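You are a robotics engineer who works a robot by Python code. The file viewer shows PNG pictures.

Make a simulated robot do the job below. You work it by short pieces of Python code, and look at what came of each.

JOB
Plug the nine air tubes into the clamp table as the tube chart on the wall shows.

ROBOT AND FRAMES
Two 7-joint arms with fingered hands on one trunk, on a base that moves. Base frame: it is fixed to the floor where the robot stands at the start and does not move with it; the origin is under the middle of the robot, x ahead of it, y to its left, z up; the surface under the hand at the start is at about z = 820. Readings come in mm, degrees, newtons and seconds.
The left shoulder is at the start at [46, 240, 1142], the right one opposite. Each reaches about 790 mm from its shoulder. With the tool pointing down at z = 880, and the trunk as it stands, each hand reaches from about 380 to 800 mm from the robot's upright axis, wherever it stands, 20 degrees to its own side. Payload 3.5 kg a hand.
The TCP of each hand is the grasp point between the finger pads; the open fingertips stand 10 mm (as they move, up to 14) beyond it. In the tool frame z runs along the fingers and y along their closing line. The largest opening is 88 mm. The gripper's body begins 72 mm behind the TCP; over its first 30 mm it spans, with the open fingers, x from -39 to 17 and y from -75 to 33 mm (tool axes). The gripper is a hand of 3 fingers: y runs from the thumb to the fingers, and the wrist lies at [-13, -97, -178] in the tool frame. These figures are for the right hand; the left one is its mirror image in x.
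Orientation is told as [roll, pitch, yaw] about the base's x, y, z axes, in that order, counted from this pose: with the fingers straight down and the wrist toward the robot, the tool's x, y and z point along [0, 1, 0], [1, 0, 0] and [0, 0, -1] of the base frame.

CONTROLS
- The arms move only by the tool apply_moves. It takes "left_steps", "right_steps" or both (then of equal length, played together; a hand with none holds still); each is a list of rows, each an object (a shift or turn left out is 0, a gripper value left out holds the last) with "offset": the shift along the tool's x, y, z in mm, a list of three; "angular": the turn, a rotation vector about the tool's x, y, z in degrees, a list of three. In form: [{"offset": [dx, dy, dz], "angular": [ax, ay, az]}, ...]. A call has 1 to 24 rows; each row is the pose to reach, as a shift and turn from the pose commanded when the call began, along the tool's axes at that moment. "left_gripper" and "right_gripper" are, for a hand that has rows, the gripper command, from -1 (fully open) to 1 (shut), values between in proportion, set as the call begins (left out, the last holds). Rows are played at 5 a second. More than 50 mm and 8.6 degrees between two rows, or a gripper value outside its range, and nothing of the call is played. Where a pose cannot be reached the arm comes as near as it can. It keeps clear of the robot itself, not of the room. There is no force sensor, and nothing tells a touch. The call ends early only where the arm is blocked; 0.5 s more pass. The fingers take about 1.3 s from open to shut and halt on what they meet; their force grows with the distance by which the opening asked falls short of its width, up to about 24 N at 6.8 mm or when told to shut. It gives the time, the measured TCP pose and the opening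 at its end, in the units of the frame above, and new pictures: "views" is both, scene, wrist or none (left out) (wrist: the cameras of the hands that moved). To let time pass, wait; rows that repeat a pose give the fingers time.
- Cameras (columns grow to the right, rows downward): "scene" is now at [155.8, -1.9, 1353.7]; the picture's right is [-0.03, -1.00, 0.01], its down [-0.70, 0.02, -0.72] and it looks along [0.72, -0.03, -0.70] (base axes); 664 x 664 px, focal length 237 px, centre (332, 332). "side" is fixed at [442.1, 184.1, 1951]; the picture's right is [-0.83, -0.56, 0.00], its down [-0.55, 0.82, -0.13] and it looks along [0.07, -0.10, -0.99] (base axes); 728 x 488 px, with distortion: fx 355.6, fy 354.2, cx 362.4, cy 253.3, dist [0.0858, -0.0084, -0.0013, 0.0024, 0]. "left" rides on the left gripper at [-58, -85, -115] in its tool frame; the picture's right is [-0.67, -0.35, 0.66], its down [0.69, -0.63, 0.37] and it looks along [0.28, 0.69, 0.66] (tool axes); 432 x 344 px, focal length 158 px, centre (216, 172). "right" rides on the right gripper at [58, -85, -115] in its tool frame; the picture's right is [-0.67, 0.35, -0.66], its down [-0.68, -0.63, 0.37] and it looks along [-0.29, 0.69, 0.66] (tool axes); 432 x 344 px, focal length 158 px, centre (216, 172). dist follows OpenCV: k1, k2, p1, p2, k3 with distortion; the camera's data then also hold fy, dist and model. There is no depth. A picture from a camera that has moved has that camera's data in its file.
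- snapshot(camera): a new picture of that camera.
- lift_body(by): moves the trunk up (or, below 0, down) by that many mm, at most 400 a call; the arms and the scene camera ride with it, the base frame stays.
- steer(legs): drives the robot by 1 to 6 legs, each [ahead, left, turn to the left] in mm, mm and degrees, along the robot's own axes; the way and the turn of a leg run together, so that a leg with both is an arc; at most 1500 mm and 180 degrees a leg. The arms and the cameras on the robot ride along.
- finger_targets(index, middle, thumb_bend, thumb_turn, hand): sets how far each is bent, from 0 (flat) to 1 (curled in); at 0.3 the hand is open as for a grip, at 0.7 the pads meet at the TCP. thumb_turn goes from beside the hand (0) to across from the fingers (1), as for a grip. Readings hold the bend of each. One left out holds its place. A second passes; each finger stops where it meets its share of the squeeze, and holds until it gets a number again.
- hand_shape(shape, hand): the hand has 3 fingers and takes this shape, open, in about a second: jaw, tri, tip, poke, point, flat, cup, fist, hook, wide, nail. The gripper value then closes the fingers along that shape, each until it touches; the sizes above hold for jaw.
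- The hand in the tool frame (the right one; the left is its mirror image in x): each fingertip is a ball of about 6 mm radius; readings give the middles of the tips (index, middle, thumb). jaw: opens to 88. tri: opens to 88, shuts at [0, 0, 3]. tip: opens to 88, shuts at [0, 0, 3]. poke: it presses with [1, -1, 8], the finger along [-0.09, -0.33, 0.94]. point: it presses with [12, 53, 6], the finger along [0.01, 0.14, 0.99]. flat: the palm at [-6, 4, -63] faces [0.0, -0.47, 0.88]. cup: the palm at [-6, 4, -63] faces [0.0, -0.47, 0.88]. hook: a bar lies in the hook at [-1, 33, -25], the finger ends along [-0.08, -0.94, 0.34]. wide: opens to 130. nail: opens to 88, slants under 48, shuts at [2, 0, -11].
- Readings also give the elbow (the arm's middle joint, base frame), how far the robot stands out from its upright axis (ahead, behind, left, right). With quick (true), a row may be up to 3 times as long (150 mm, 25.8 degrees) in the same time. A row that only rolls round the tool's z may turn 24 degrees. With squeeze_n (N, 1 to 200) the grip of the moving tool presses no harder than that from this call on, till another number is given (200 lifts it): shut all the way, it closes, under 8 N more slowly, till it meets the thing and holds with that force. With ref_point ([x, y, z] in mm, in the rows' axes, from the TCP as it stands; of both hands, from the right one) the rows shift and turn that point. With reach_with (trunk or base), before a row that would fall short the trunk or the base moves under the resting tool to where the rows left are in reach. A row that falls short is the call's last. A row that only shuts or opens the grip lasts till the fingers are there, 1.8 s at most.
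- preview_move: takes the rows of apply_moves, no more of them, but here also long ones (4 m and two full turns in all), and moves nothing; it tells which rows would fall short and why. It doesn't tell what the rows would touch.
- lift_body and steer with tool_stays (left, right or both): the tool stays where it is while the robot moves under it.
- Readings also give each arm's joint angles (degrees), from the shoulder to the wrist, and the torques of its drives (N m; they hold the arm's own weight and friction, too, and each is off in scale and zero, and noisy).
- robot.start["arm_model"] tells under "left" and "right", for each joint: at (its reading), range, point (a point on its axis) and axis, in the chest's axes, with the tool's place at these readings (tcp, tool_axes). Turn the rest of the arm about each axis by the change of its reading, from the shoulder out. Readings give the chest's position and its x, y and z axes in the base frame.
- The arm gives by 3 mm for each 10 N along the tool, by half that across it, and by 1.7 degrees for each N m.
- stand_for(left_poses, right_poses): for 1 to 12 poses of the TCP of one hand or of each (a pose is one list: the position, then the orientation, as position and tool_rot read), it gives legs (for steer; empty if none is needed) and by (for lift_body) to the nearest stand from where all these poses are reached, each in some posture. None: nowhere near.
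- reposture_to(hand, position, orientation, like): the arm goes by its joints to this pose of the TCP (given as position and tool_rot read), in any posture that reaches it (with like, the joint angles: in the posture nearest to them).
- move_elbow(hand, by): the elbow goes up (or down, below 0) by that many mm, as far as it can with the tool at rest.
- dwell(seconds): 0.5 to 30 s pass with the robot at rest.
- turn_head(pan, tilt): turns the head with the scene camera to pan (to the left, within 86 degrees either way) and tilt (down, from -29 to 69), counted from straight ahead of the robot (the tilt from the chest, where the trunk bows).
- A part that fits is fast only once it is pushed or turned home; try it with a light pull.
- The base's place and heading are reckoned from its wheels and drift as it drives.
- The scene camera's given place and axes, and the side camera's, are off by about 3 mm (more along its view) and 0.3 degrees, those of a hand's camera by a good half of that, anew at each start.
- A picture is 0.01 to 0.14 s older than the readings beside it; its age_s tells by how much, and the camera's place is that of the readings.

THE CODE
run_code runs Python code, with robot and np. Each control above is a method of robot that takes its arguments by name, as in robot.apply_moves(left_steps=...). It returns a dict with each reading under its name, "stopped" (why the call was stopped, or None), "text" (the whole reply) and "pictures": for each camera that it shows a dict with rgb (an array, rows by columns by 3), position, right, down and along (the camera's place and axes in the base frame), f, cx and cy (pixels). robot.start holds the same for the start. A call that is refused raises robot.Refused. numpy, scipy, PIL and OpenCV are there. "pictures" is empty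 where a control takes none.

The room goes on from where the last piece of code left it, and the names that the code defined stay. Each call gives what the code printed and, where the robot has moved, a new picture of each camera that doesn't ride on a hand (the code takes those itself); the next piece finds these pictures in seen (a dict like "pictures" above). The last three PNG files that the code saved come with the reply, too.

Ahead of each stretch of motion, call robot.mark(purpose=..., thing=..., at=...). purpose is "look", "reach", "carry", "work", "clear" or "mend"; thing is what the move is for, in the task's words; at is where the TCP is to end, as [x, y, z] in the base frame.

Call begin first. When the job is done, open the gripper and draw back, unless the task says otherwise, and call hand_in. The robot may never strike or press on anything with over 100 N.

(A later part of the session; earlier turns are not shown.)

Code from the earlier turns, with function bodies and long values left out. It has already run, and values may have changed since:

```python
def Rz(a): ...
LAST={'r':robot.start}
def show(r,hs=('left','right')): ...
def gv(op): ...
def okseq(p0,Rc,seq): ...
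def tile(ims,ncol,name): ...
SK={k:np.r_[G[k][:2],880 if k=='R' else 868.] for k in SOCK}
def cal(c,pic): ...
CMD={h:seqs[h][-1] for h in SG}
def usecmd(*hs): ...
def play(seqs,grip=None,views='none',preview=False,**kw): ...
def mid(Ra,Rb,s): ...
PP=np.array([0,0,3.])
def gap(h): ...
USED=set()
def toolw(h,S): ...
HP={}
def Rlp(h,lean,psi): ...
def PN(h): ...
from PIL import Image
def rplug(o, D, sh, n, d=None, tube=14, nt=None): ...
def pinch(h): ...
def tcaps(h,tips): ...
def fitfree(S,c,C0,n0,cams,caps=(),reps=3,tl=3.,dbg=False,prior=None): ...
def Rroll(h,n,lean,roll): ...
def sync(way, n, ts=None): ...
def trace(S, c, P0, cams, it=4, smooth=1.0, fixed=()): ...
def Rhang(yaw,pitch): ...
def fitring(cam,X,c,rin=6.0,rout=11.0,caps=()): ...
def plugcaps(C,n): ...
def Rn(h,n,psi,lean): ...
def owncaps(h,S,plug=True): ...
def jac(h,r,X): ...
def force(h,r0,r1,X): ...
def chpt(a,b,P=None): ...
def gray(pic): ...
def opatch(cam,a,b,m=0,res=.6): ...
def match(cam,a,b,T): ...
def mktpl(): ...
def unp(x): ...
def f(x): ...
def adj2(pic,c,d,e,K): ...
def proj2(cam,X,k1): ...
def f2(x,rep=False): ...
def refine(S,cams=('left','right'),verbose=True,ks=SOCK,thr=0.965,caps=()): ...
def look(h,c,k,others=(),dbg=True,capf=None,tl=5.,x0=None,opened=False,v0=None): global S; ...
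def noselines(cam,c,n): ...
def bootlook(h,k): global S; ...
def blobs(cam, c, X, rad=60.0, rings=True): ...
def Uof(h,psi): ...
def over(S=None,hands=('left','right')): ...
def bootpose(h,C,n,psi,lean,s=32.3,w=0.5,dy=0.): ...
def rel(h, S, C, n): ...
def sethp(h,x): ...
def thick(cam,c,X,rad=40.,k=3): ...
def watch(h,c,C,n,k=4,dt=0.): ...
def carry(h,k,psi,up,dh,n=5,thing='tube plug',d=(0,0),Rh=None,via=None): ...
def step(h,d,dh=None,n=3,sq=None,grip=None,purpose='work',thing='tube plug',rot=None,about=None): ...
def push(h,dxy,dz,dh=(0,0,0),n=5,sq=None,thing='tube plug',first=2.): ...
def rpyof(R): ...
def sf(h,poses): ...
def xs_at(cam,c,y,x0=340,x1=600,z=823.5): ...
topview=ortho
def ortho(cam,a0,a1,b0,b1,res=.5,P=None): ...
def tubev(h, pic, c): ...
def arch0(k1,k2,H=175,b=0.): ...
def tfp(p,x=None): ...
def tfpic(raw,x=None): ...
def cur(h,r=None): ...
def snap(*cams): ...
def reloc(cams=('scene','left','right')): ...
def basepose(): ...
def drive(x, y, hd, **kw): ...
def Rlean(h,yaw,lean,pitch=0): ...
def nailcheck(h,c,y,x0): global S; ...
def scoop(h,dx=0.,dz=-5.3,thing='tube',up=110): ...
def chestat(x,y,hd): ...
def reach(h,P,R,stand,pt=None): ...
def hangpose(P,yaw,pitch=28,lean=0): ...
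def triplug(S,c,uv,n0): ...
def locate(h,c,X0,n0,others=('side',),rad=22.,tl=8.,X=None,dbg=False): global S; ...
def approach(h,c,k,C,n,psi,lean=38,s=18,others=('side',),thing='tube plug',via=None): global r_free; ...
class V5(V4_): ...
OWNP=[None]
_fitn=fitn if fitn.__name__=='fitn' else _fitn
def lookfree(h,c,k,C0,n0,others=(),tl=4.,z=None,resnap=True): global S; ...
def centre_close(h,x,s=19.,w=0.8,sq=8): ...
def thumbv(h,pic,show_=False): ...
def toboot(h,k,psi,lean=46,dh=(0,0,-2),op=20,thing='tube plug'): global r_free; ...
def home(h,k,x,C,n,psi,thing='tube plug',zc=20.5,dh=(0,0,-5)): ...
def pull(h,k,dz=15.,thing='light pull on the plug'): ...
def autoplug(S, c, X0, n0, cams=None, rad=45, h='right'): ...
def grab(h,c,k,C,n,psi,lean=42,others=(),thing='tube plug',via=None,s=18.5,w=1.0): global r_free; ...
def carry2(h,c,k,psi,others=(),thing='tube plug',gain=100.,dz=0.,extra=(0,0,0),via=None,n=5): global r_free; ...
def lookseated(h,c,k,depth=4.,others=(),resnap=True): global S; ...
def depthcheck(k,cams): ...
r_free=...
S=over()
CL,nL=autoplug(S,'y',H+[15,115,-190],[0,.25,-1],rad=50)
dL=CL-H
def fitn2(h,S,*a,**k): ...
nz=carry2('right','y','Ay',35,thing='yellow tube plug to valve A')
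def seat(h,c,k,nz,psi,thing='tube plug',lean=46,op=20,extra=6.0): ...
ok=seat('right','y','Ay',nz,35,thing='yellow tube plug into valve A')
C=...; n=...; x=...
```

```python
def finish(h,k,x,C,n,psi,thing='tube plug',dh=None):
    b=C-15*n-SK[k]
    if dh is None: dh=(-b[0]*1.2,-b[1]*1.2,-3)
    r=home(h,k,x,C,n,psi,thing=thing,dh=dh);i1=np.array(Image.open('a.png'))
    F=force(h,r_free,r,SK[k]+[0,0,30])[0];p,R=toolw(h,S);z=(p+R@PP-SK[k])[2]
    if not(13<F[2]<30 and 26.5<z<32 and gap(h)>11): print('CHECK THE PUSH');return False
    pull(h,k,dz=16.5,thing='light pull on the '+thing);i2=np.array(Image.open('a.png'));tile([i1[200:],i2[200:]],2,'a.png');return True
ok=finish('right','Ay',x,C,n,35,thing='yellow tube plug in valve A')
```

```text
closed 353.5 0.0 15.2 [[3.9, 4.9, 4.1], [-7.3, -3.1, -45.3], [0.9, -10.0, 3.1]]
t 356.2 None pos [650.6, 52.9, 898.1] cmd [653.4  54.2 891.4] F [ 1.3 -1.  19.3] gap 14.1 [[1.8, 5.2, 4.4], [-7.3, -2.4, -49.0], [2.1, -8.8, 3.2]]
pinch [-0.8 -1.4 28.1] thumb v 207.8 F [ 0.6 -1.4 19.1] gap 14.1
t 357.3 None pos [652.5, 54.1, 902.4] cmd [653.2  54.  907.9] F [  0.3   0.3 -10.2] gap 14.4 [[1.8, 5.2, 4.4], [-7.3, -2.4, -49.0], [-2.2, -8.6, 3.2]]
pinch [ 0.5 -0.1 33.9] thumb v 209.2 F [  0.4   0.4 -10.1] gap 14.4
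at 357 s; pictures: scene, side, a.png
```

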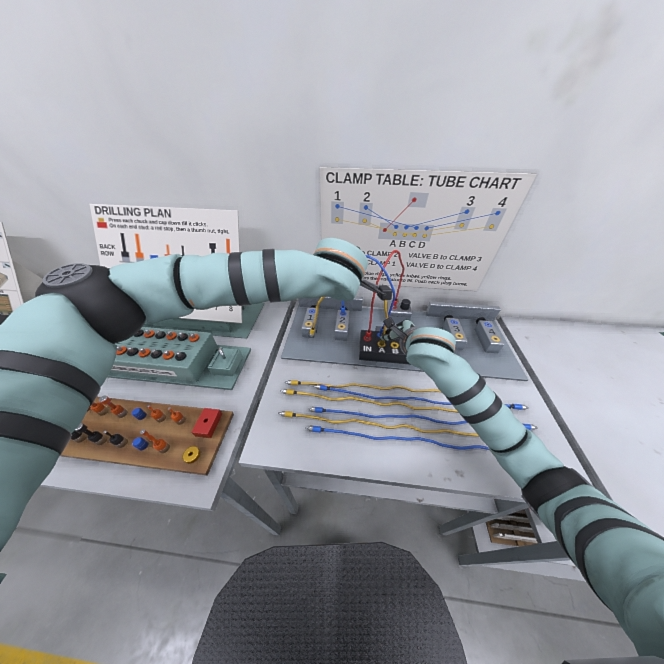

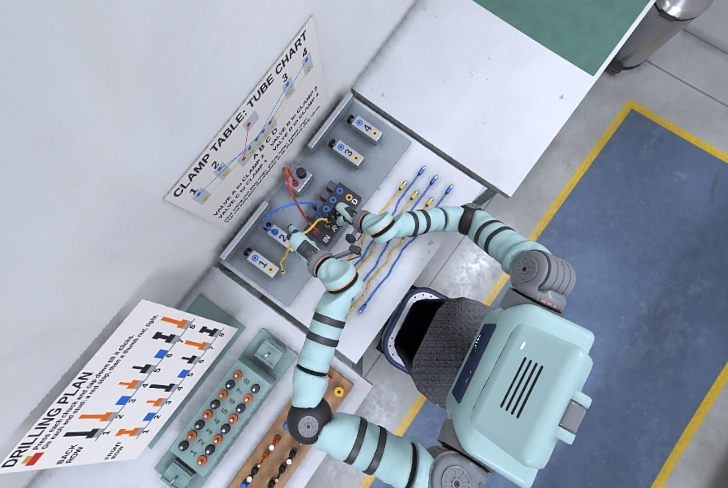

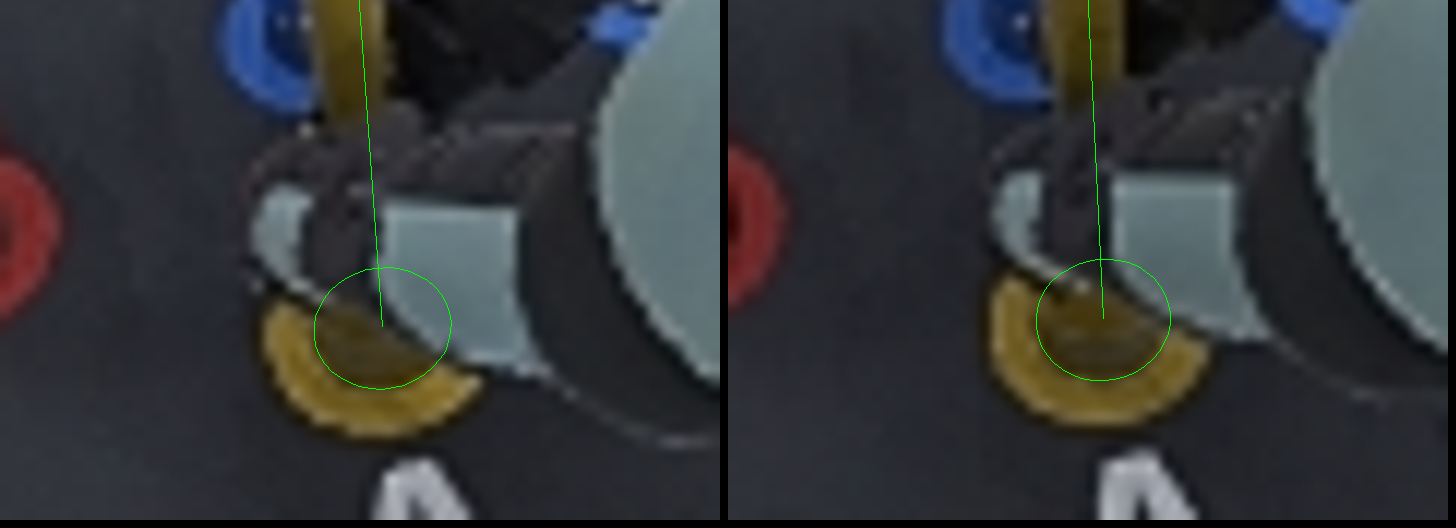

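```python
USED.add('Ay');usecmd('left','right');pL,RL=cur('left');pR,RR=cur('right');print(pL+RL@PN('left'))
H2=np.array([662,97,1102.]);C0=H2+Rz(-26)@dL;n0=Rz(-26)@nL;print(C0,n0)
p,R,W=bootpose('right',C0,n0,60,46,s=18,w=34);hp=hangpose(H2,-30);Rm=Rlp('right',44,52)
way={'right':[(pR-30*Uof('right',35)+[0,0,14],RR),(np.array([590,60,932.]),mid(RR,Rm,.5)),(np.array([590,150,932.]),Rm),(np.array([645,188,922.]),mid(Rm,R,.7)),(p,R)],
     'left':[(pL+[0,0,6],RL),(pL+[0,-12,19],mid(RL,hp[1],.15)),((pL+hp[0])/2+[0,-8,10],mid(RL,hp[1],.6)),(pL*.05+hp[0]*.95,mid(RL,hp[1],.95)),hp]}
sq=sync(way,15,[0,.15,.37,.62,.82,1]);sq={h:[cur(h)]+sq[h] for h in sq};sq['right'][0]=(pR+[0,0,-4],RR)
def run(sq,purpose,thing,h='right',grip=None,**kw):
    global r_free
    assert all(okseq(*cur(q),sq[q]) for q in sq),'rows too long'
    t=play(sq,preview=True)['text']
    if not t.startswith('every'): print(t[:700]);return None
    robot.mark(purpose=purpose,thing=thing,at=[float(v) for v in sq[h][-1][0]])
    r=play(sq,grip=grip,**kw);show(r);r_free=r;print('left gap',gap('left'));return r
r=run(sq,'reach','second plug of the yellow tube',grip={'right':gv(26)})
```

```text
[ 658.1  155.4 1075.9]
[721.3 190.5 906.6] [ 0.1  0.2 -1. ]
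t 361.6 stopped None chest [57.3, 149.9, 1143.4]
left [664.4, 92.2, 1094.9] [0.1, -28.0, -29.6] open 0.5 tips [[-7.0, 6.1, -10.4], [6.7, -1.7, -49.4], [-3.4, -7.5, -11.0]] elb [385.2, 441.7, 1193.6] q [101.7, 30.7, -72.5, 83.2, 59.3, -53.4, 73.2]
right [688.8, 173.1, 901.5] [55.5, 7.9, -59.9] open 25.1 tips [[-0.2, 18.7, 3.1], [-7.3, -2.4, -39.2], [-0.4, -20.3, 3.8]] elb [336.0, -45.8, 925.9] q [48.9, 6.8, -30.6, 84.6, 8.6, -96.8, 160.4]
left gap 14.1
at 362 s; pictures: scene, side
```

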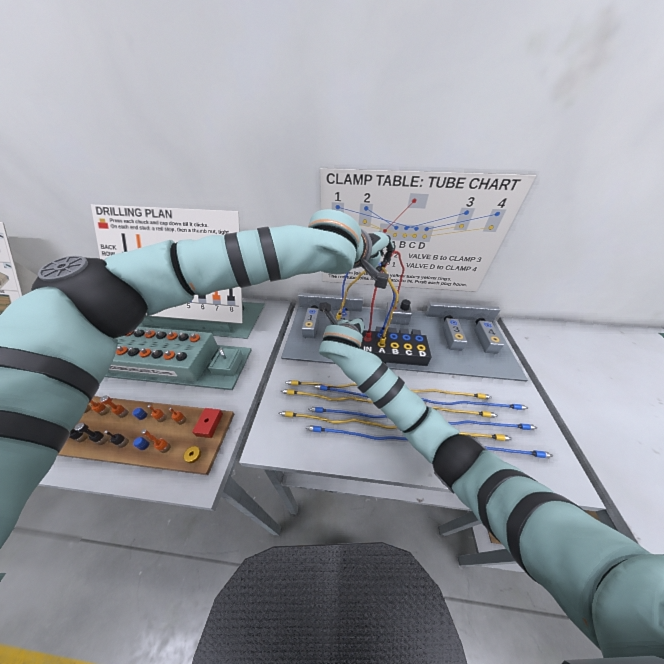

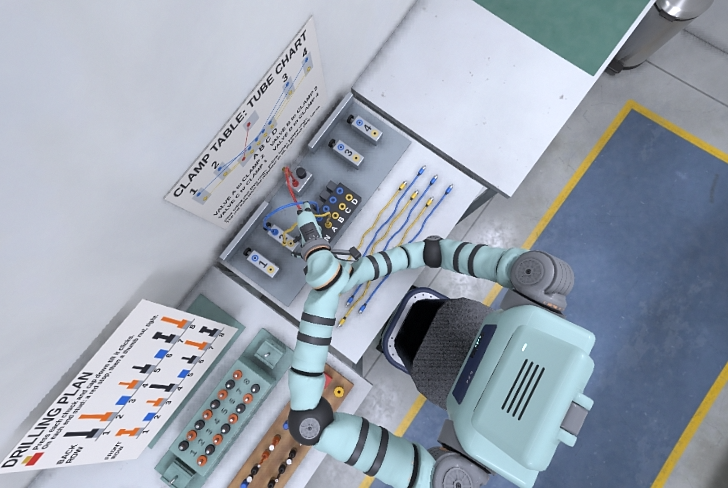

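```python
S=over();refine(S,['left','right','scene'],verbose=False)
C,n=autoplug(S,'y',C0,n0);x=rel('right',S,C,n)
```

```text
tri [723.3 180.9 900.3] [1.1 1.3 1.  0.8] ['scene', 'side', 'left', 'right']
centre [723.85 180.04 904.07] dir [ 0.12  0.22 -0.97] nose [727.27 185.99 877.34] sd [0.05 0.02 0.06 0.06 0.12] rms 0.052 ['scene', 'side', 'left', 'right']
w,y,s,lean,yaw [30.  10.  19.3 47.   0.6]
at 362 s; pictures: b.png, a.png
```

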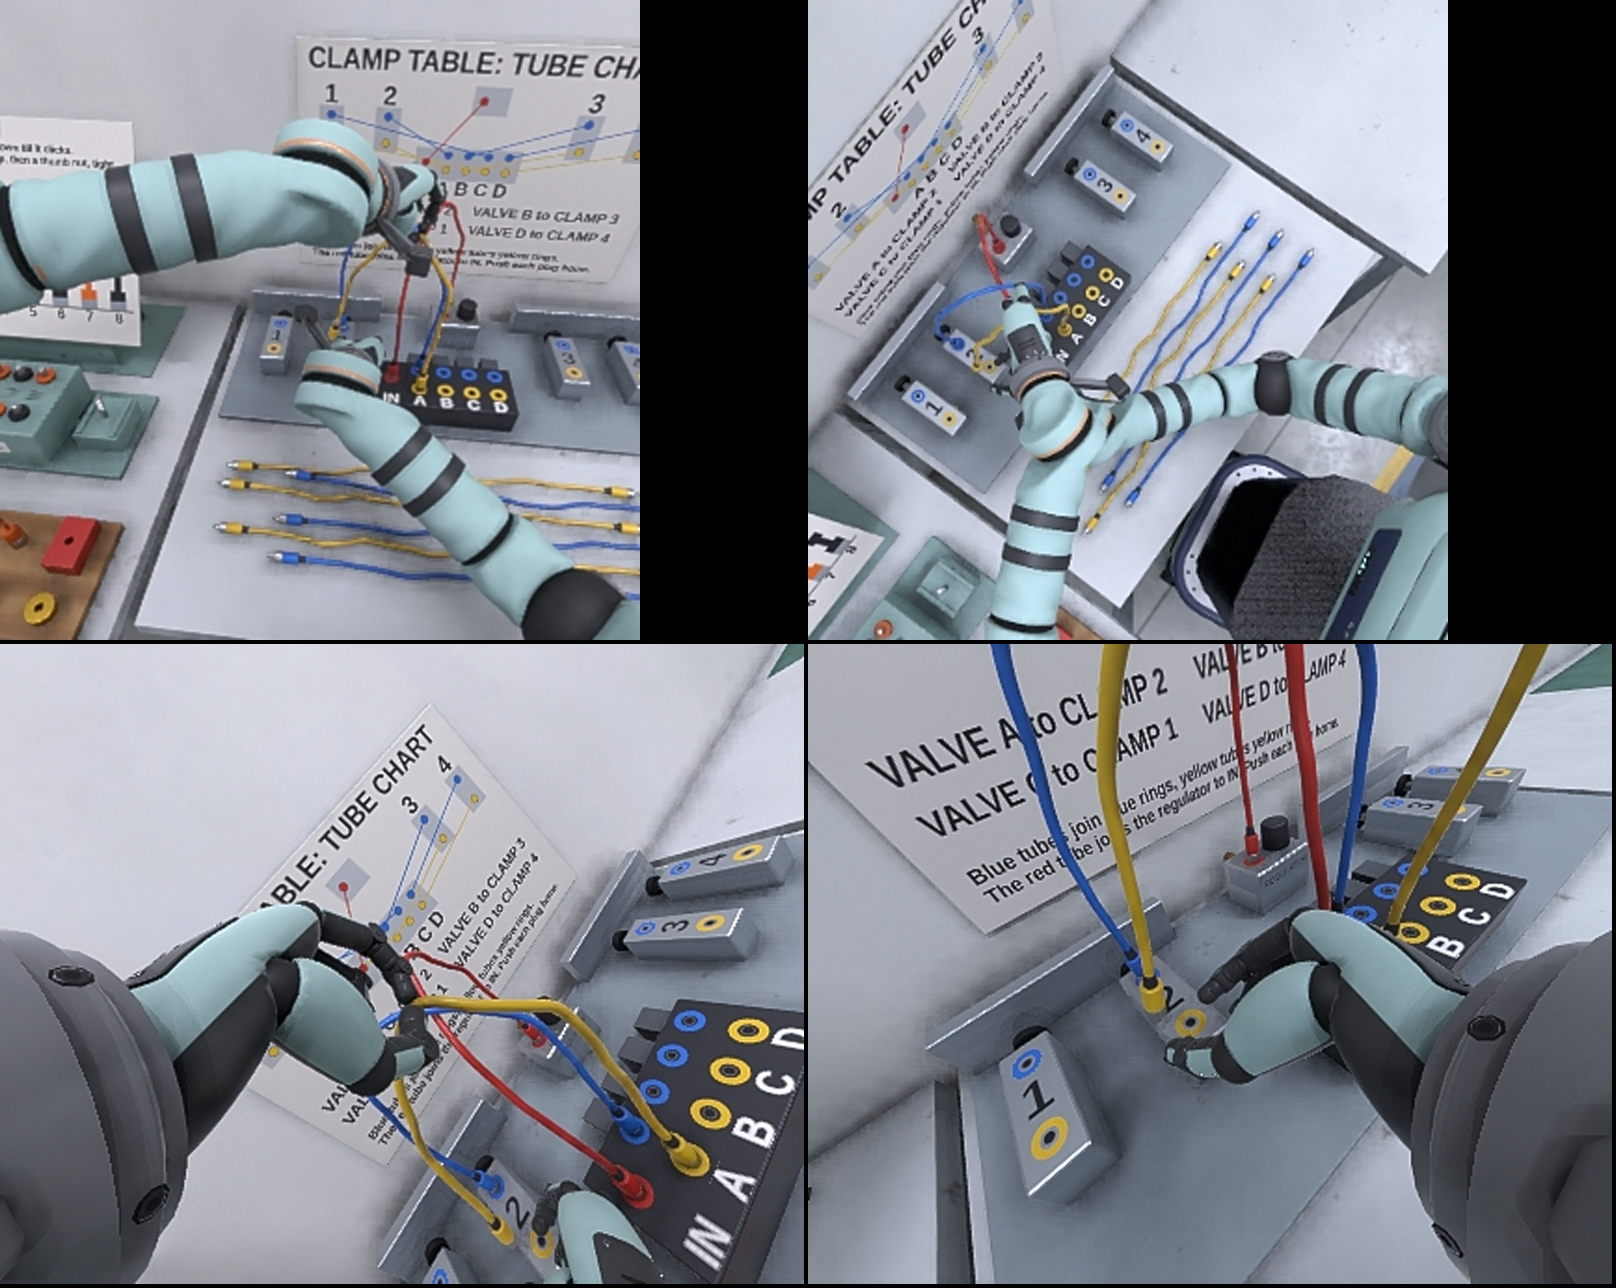

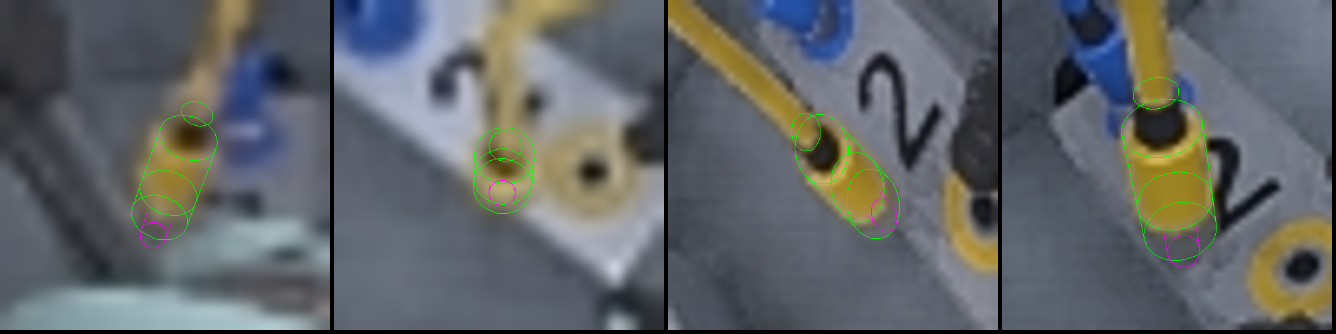

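```python
C,n,x=grab('right','y','2y',C,n,60,lean=42,others=('left',),thing='second plug of the yellow tube',w=.5)
hx=HP['right']['x']
if LAST['r']['right_opening']<14 and -2<hx[0]<3.3 and 14<hx[2]<22: nz=carry2('right','y','2y',60,thing='yellow tube plug to clamp 2',gain=75,dz=-4)
```

```text
elbow [352.6, -47.8, 940.8]
centre [724.93 177.71 904.07] dir [ 0.16  0.19 -0.97] nose [729.23 182.85 877.29] sd [0.04 0.02 0.04 0.08 0.13] rms 0.057 ['right', 'left']
nose-socket [13.   12.99  8.55] top [ 7.3   6.18 44.05] pinch [ 6.4   9.64 35.85] track [-0.65 -0.04 -0.52]
w,y,s,lean,yaw [ 1.   2.7 17.8 42.9  2.1]
closed 364.3 11.0 20.3 [[0.6, 10.1, 2.5], [-6.3, -3.0, -42.9], [-0.2, -10.2, 2.1]]
right rings ['1b', '1y', '3y', '4b', 'Cb', 'Db', 'Dy'] chart 15 e [-0.33  1.98  0.96 -0.02 -0.06 -0.02] rms 0.03
left rings ['3b', '3y', '4b', '4y', 'Cb', 'Db', 'By', 'Cy', 'Dy'] chart 18 e [-0.18  1.45  0.93 -0.01 -0.11  0.05] rms 0.03
track [-0.61 -0.87 -0.59] rot err [-0.26  0.04 -0.01] thumb v 211.13
right w,y,s,lean,yaw [ 0.16 -0.35 17.06 40.94 -1.56] sd [0.05 0.04 0.08 0.16 0.18] rms 0.068 ['left'] | nose [726.89 183.   878.49] tilt [ 5.38 12.93]
nose - socket [10.66 13.14  9.74] top [ 7.22  4.89 45.23]
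plug shift [-8.1 -6.9 -5.9] hanger [-1.  10.  -9.9]
t 365.7 stopped None chest [57.5, 150.0, 1143.1]
left [663.7, 104.0, 1083.5] [0.1, -28.0, -29.6] open 0.5 tips [[-7.0, 6.1, -10.4], [6.7, -1.7, -49.4], [-3.4, -7.5, -11.0]] elb [382.1, 454.4, 1186.2] q [100.0, 32.3, -72.5, 85.1, 57.8, -52.9, 73.5]
right [712.6, 167.9, 899.1] [48.8, -1.6, -58.7] open 9.6 tips [[0.8, 11.3, 2.7], [-6.9, -0.9, -49.2], [-0.2, -10.2, 2.1]] elb [359.0, -37.3, 943.3] q [54.6, 7.3, -32.8, 76.0, 8.3, -97.2, 154.4]
gap 21.5
right rings ['1b', '1y', '3y', '4b', '4y', 'Db'] chart 21 e [-0.8   0.19 -0.07  0.06 -0.06 -0.01] rms 0.05
track [-0.68  0.05 -1.5 ] rot err [-0.23  0.16 -0.21] thumb v 210.82
right w,y,s,lean,yaw [ 0.63 -0.32 16.82 41.37 -0.53] sd [0.05 0.05 0.12 0.25 0.35] rms 0.062 [] | nose [716.63 170.13 870.78] tilt [ 0.74 -0.89]
nose - socket [0.4  0.27 2.03] top [-0.07  0.84 38.62]
at 366 s; pictures: scene, side, a.png
```

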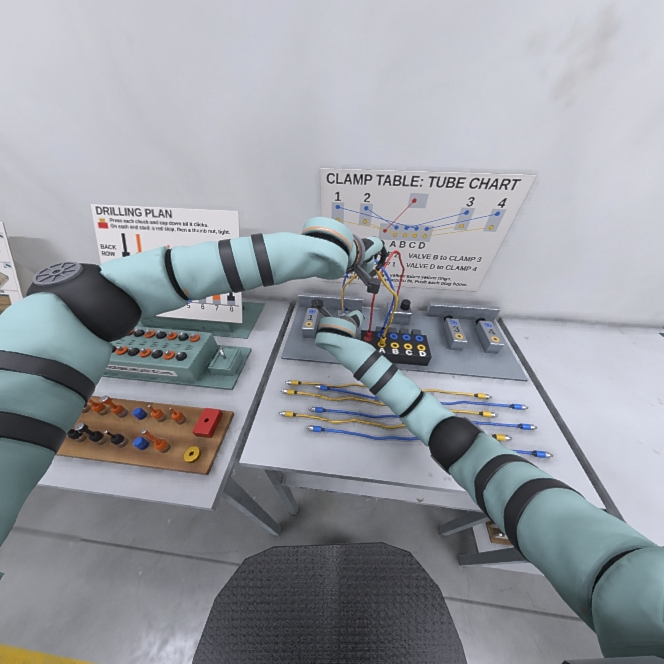

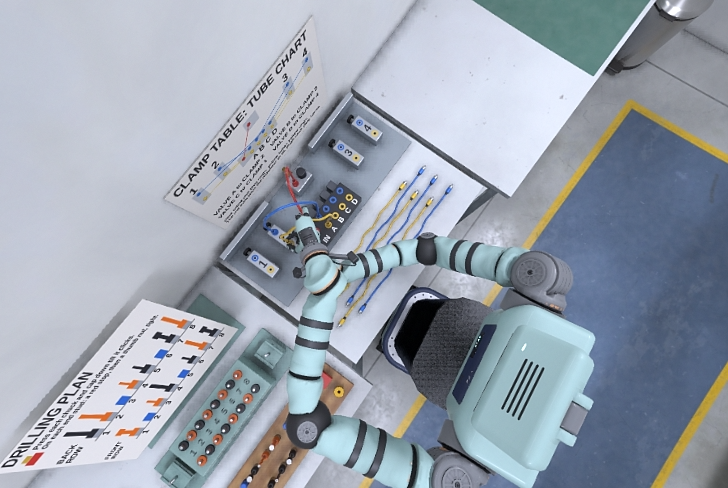

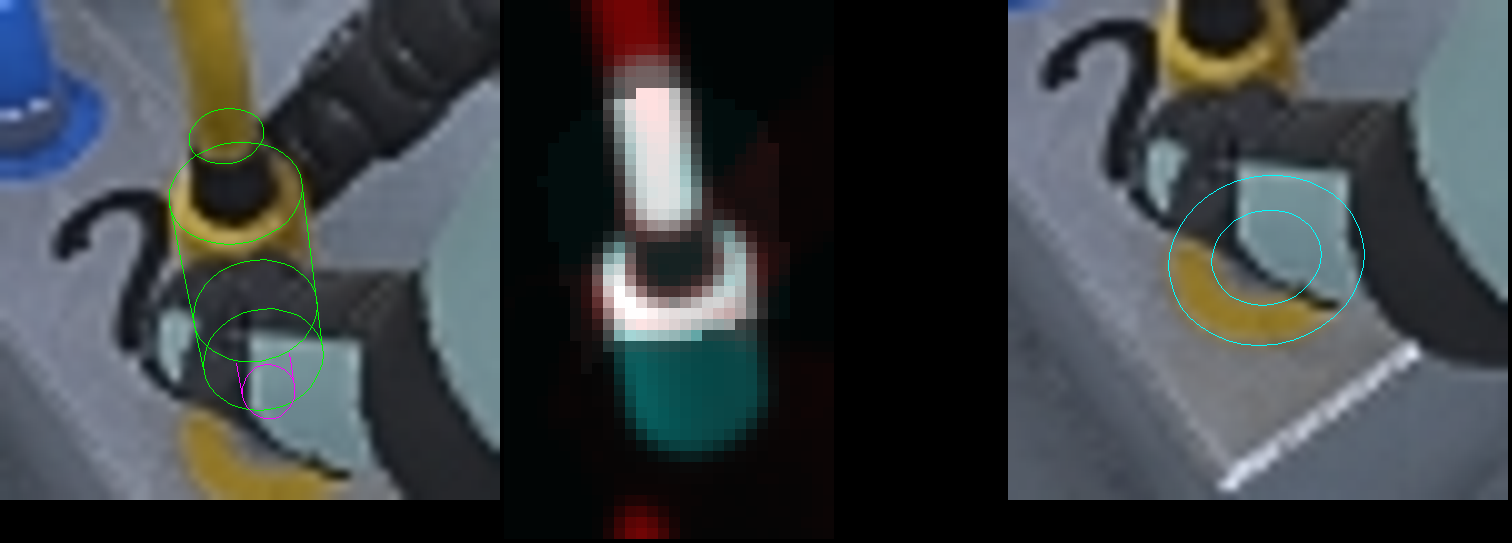

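```python
import inspect
th='yellow tube A-2, plug for clamp 2'
ok=seat('right','y','2y',nz,60,thing=th);print(ok)
```

```text
t 366.8 None pos [712.2, 168.7, 892.4] cmd [714.3 168.6 893.4] F [1.9 0.4 3.7] gap 20.6 [[0.8, 11.3, 2.7], [-6.9, -0.9, -49.2], [2.0, -9.2, 1.7]]
right rings ['1b', '1y', '3y', '4b', '4y', 'Db'] chart 22 e [-0.18  0.77  0.99 -0.04 -0.14 -0.03] rms 0.05
track [-1.1   0.33  0.71] rot err [-0.1   0.   -0.19] thumb v 210.0
right w,y,s,lean,yaw [ 1.65  0.52 15.14 37.69 -1.69] sd [0.05 0.04 0.12 0.26 0.34] rms 0.052 [] | nose [715.57 169.69 866.61] tilt [-2.85 -1.67]
nose - socket [-0.66 -0.17 -2.14] top [ 1.16  0.9  34.4 ]
True
at 368 s; pictures: scene, side, a.png
```

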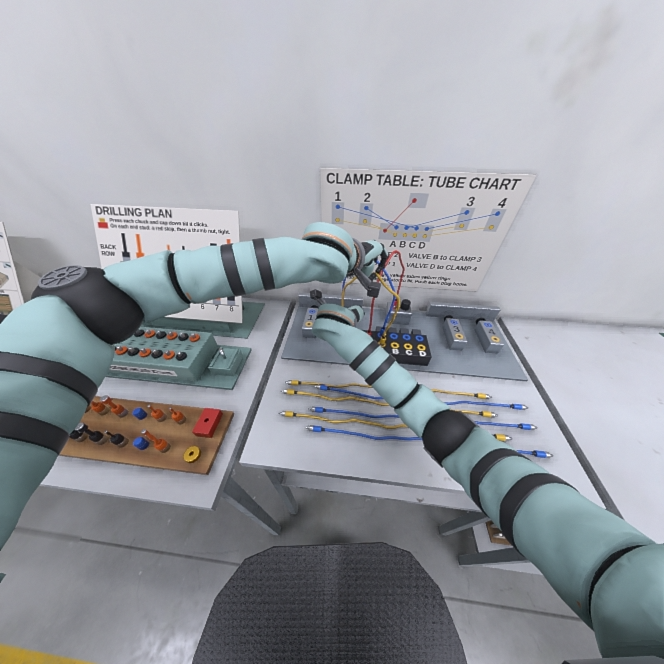

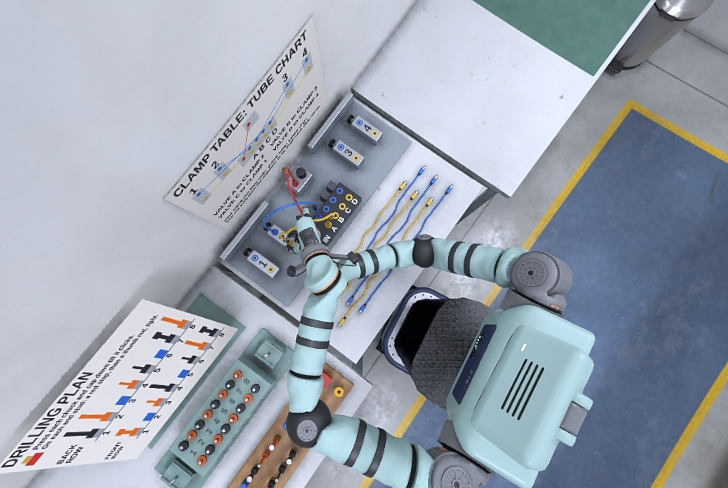

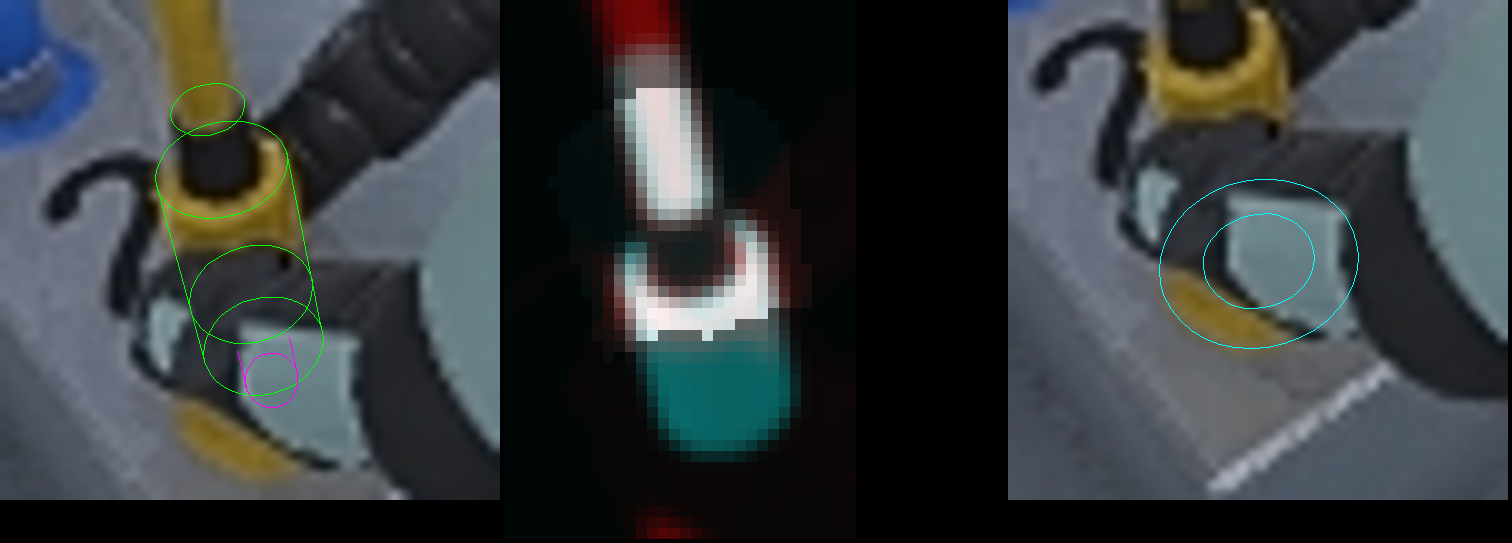

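```python
C,n,x=lookseated('right','y','2y')
```

```text
start tilt 2.5
centre [718.86 169.85 891.98] dir [-0.1  0.  -1. ] nose [716.23 169.97 864.5 ] sd [0.06 0.05 0.13 0.1  0.15] rms 0.052 ['right']
nose-socket [ 0.   0.1 -4.2] boot [ 4.1 -0.1 38.2] pinch [-1.2 -0.8 38. ] track [-0.6 -0.5 -1. ]
w,y,s,lean,yaw [ 4.8  2.  31.7 41.5 -3.3]
at 368 s; pictures: a.png
```

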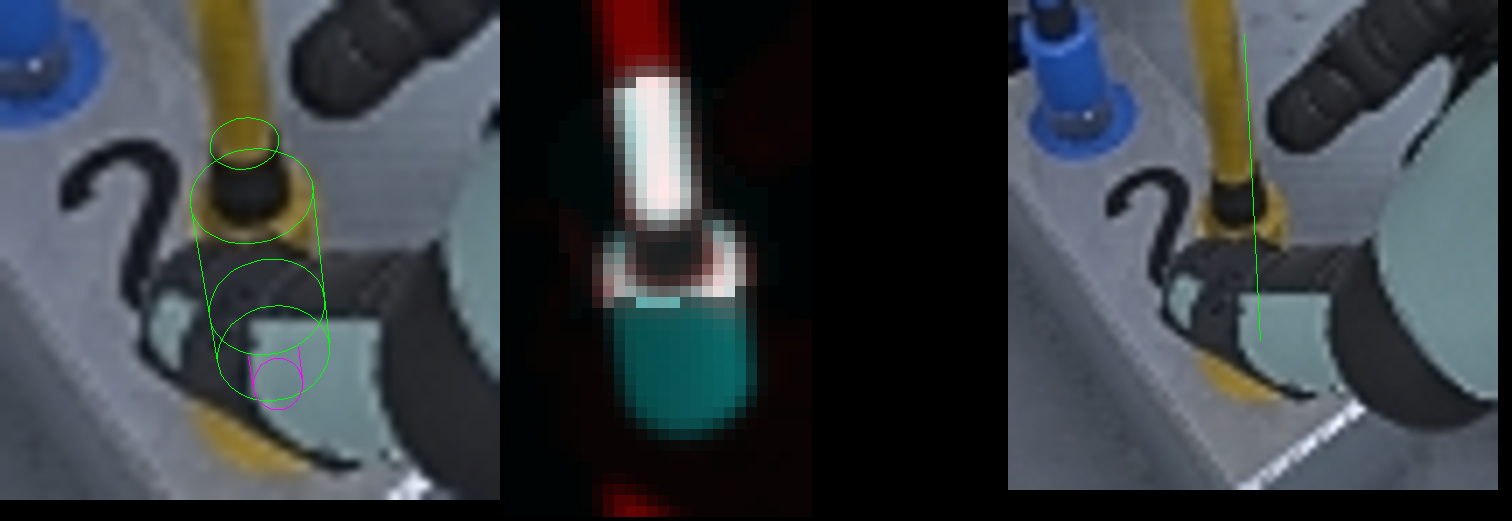

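```python
def finish(h,k,x,C,n,psi,thing='tube plug',dh=None,dz=15.5):
    b=C-15*n-SK[k]
    if dh is None: dh=(-b[0]*1.2,-b[1]*1.2,-3)
    r=home(h,k,x,C,n,psi,thing=thing,dh=dh);i1=np.array(Image.open('a.png'))
    F=force(h,r_free,r,SK[k]+[0,0,30])[0];p,R=toolw(h,S);z=(p+R@PP-SK[k])[2]
    if not(13<F[2]<30 and 26.5<z<32 and gap(h)>11): print('CHECK THE PUSH');return False
    pull(h,k,dz=dz,thing='light pull on the '+thing);i2=np.array(Image.open('a.png'));tile([i1[200:],i2[200:]],2,'a.png');return True
print(finish('right','2y',x,C,n,60,thing=th))
```

```text
closed 369.7 0.1 14.8 [[3.7, 4.0, 3.9], [-7.3, -3.2, -45.6], [1.2, -10.5, 2.8]]
t 372.1 None pos [711.6, 167.6, 898.3] cmd [714.8 169.1 892.4] F [ 2.2 -0.5 17. ] gap 14.5 [[2.6, 5.6, 4.8], [-7.3, -1.8, -48.7], [1.6, -8.8, 3.3]]
pinch [-1.2 -0.3 28.2] thumb v 208.8 F [ 1.5 -0.7 16.8] gap 14.5
t 373.2 None pos [715.0, 169.9, 903.6] cmd [714.6 168.9 907.9] F [ 1.1  0.4 -9. ] gap 14.5 [[2.4, 4.6, 3.9], [-7.3, -1.8, -48.7], [-2.3, -9.1, 3.2]]
pinch [ 0.8  0.2 33.7] thumb v 210.1 F [ 1.1  0.4 -9. ] gap 14.5
True
at 373 s; pictures: scene, side, a.png
```

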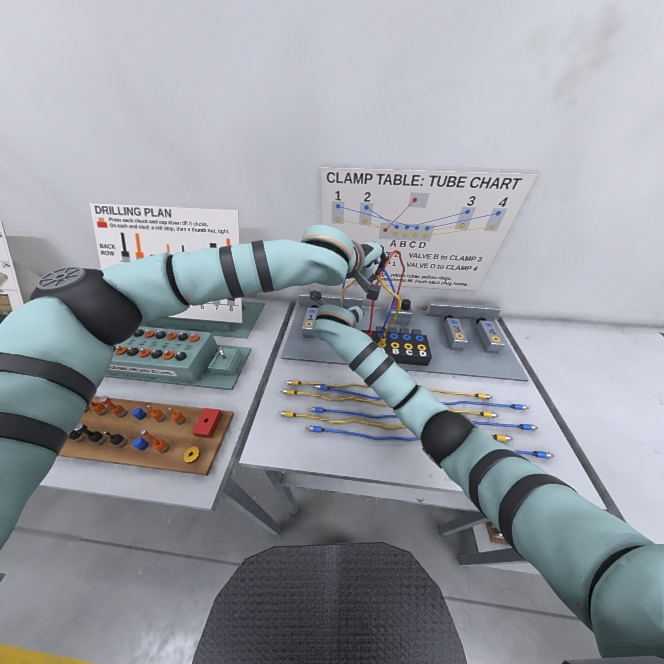

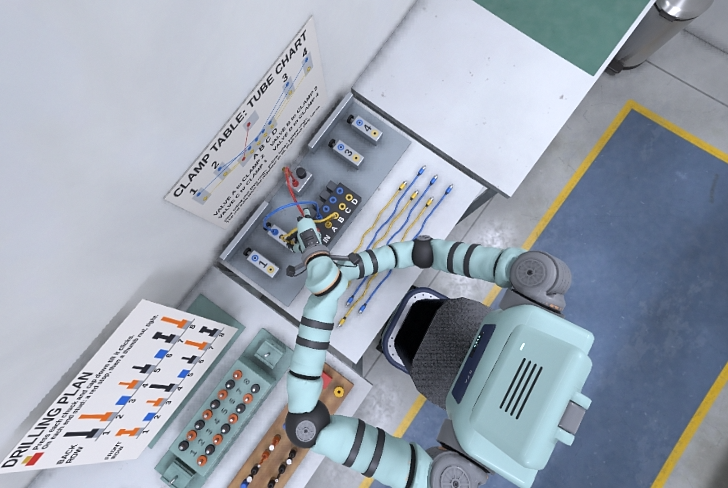

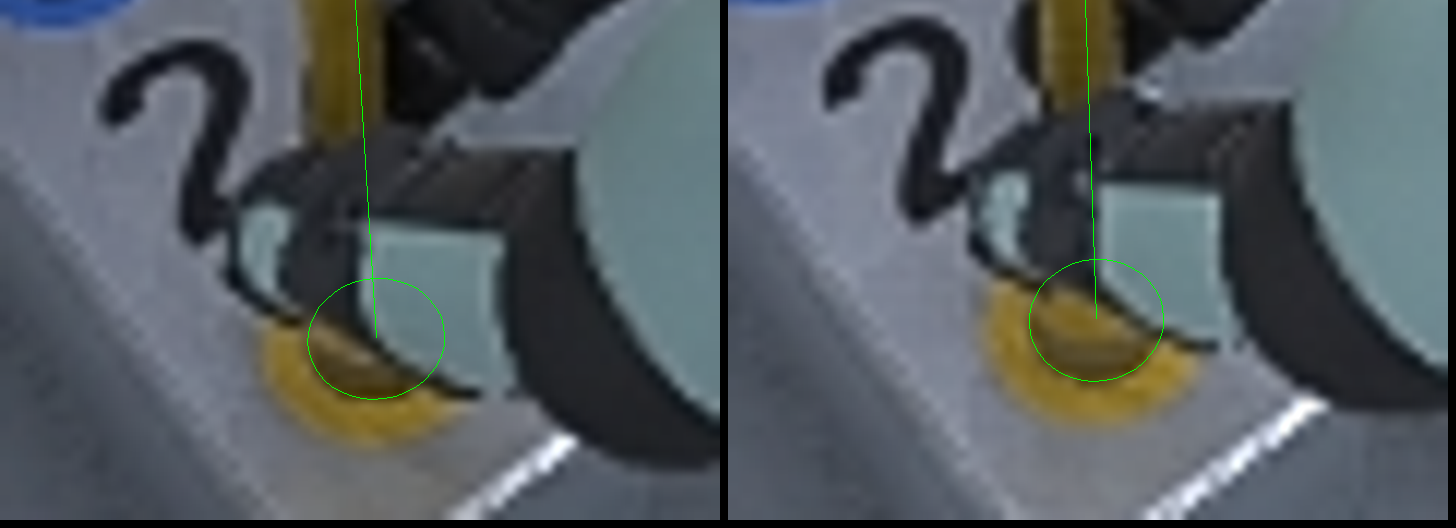

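```python
USED.add('2y')
print(LAST['r']['chest position'],basepose(),dL,nL)
S=snap('scene','side')
Image.fromarray(topview(cal('scene',S['scene']))).save('a.png')
Image.fromarray(topview(cal('side',S['side']))).save('b.png')
```

```text
[58.4, 151.0, 1142.1] (array([ 38.8, 148. ]), np.float64(6.476026625114961)) [  12.3  110.1 -195.4] [-0.   0.2 -1. ]
at 373 s; pictures: a.png, b.png
```

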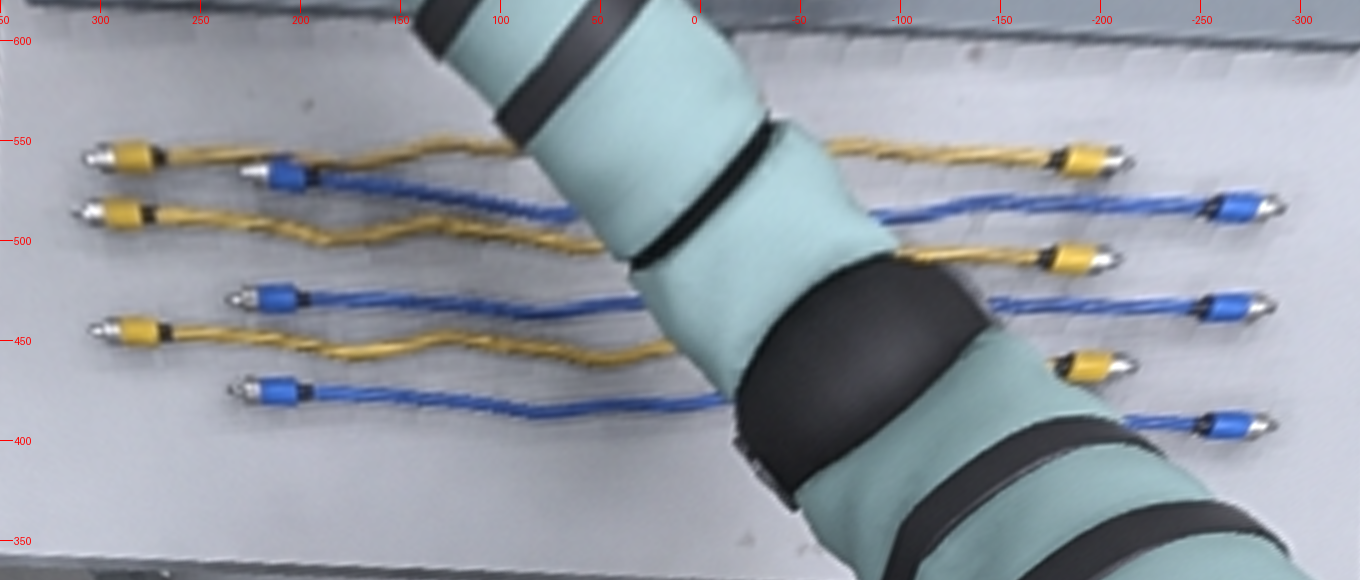

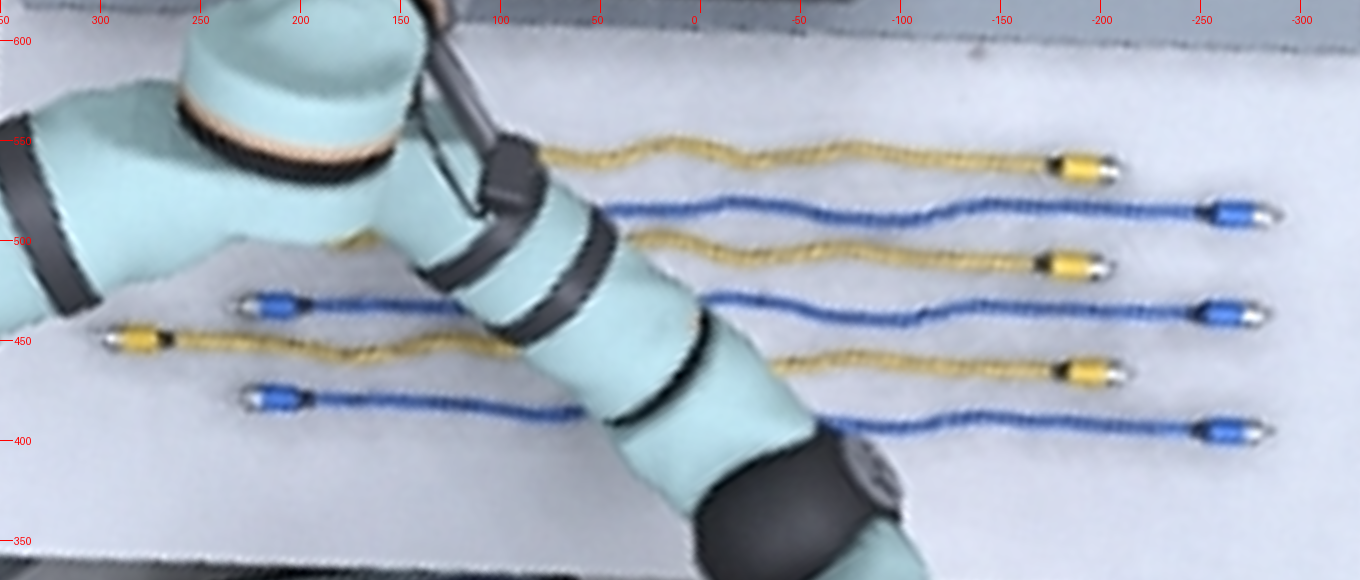

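```python
for st in [(44,0,0),(44,-40,0),(44,-80,0),(44,0,-6),(44,-40,-6),(44,40,-8),(44,60,0)]:
    out=[]
    for yaw in (0,10,20):
        out.append(reach('left',(720,-72,1098),Rhang(yaw,28),st,PN('left')))
    out.append('|')
    for k,psi in (('Bb',35),('3b',35),('3b',60)):
        out.append(reach('right',SK[k]+[0,0,30],Rlp('right',44,psi),st))
    out.append('|')
    out.append(reach('left',(465,-45,826),Rhang(0,0),st,PN('left')))
    out.append(reach('left',(440,47,826),Rhang(0,0),st,PN('left')))
    print(st,out)
print(reach('left',(417,-26,826),Rhang(0,0),(38.8,148,6.5),PN('left')),reach('left',(380,47,826),Rhang(0,0),(38.8,148,6.5),PN('left')))
show(LAST['r'])
```

```text
(44, 0, 0) [(0.0, 548, 25), (0.0, 564, 19), (0.0, 584, 10), '|', (0.0, 453, 25), (0.0, 483, 44), (0.0, 479, 25), '|', (0.0, 420, 16), (0.0, 351, 24)]
(44, -40, 0) [(0.0, 529, 30), (0.0, 543, 24), (0.0, 562, 18), '|', (0.0, 471, 21), (0.0, 484, 40), (0.0, 486, 22), '|', (0.0, 396, 21), (0.0, 332, 21)]
(44, -80, 0) [(0.0, 511, 35), (0.0, 524, 29), (0.0, 541, 22), '|', (0.0, 491, 18), (0.0, 489, 36), (0.0, 496, 19), '|', (0.0, 375, 25), (0.0, 317, 18)]
(44, 0, -6) [(0.0, 525, 31), (0.0, 541, 24), (0.0, 561, 17), '|', (0.0, 477, 23), (0.0, 505, 41), (0.0, 502, 24), '|', (0.0, 401, 16), (0.0, 331, 21)]
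(44, -40, -6) [(0.0, 505, 35), (0.0, 519, 28), (0.0, 539, 20), '|', (0.0, 495, 20), (0.0, 507, 38), (0.0, 510, 21), '|', (0.0, 376, 20), (0.0, 312, 16)]
(44, 40, -8) [(0.0, 540, 27), (0.0, 557, 21), (0.0, 578, 14), '|', (0.0, 471, 26), (0.0, 514, 44), (0.0, 506, 26), '|', (0.0, 422, 13), (0.0, 347, 19)]
(44, 60, 0) [(0.0, 582, 12), (13.3, 599, 2), (42.4, 621, 1), '|', (0.0, 432, 30), (0.0, 486, 50), (0.0, 473, 29), '|', (0.0, 460, 11), (0.0, 385, 17)]
(0.0, 505, 1) (0.0, 432, 2)
t 373.2 stopped None chest [58.4, 151.0, 1142.1]
left [660.0, 104.7, 1074.4] [0.0, -28.0, -29.5] open 0.6 tips [[-7.0, 6.1, -10.4], [6.7, -1.7, -49.4], [-3.4, -7.5, -11.0]] elb [383.7, 453.3, 1180.7] q [98.8, 32.3, -72.4, 86.6, 55.9, -53.6, 75.0]
right [715.0, 169.9, 903.6] [43.7, -0.3, -59.8] open 0.1 tips [[2.4, 4.6, 3.9], [-7.3, -1.8, -48.7], [-2.3, -9.1, 3.2]] elb [360.8, -22.1, 953.3] q [57.0, 4.9, -29.0, 73.9, 12.3, -102.9, 151.7]
at 373 s; pictures: none, as the robot has not moved
```

```python
S=over();refine(S,['left','right','scene'],verbose=False)
print(PP,CMD)
```

```text
[0. 0. 3.] {'left': (array([ 662.2,  105.3, 1072.6]), array([[ 0.5,  0.8,  0.4],
       [ 0.9, -0.4, -0.2],
       [-0. ,  0.5, -0.9]])), 'right': (array([714.6, 168.9, 907.9]), array([[ 0.6,  0.5,  0.6],
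       [ 0.4, -0.9,  0.3],
       [ 0.7,  0. , -0.7]]))}
at 373 s; pictures: b.png
```

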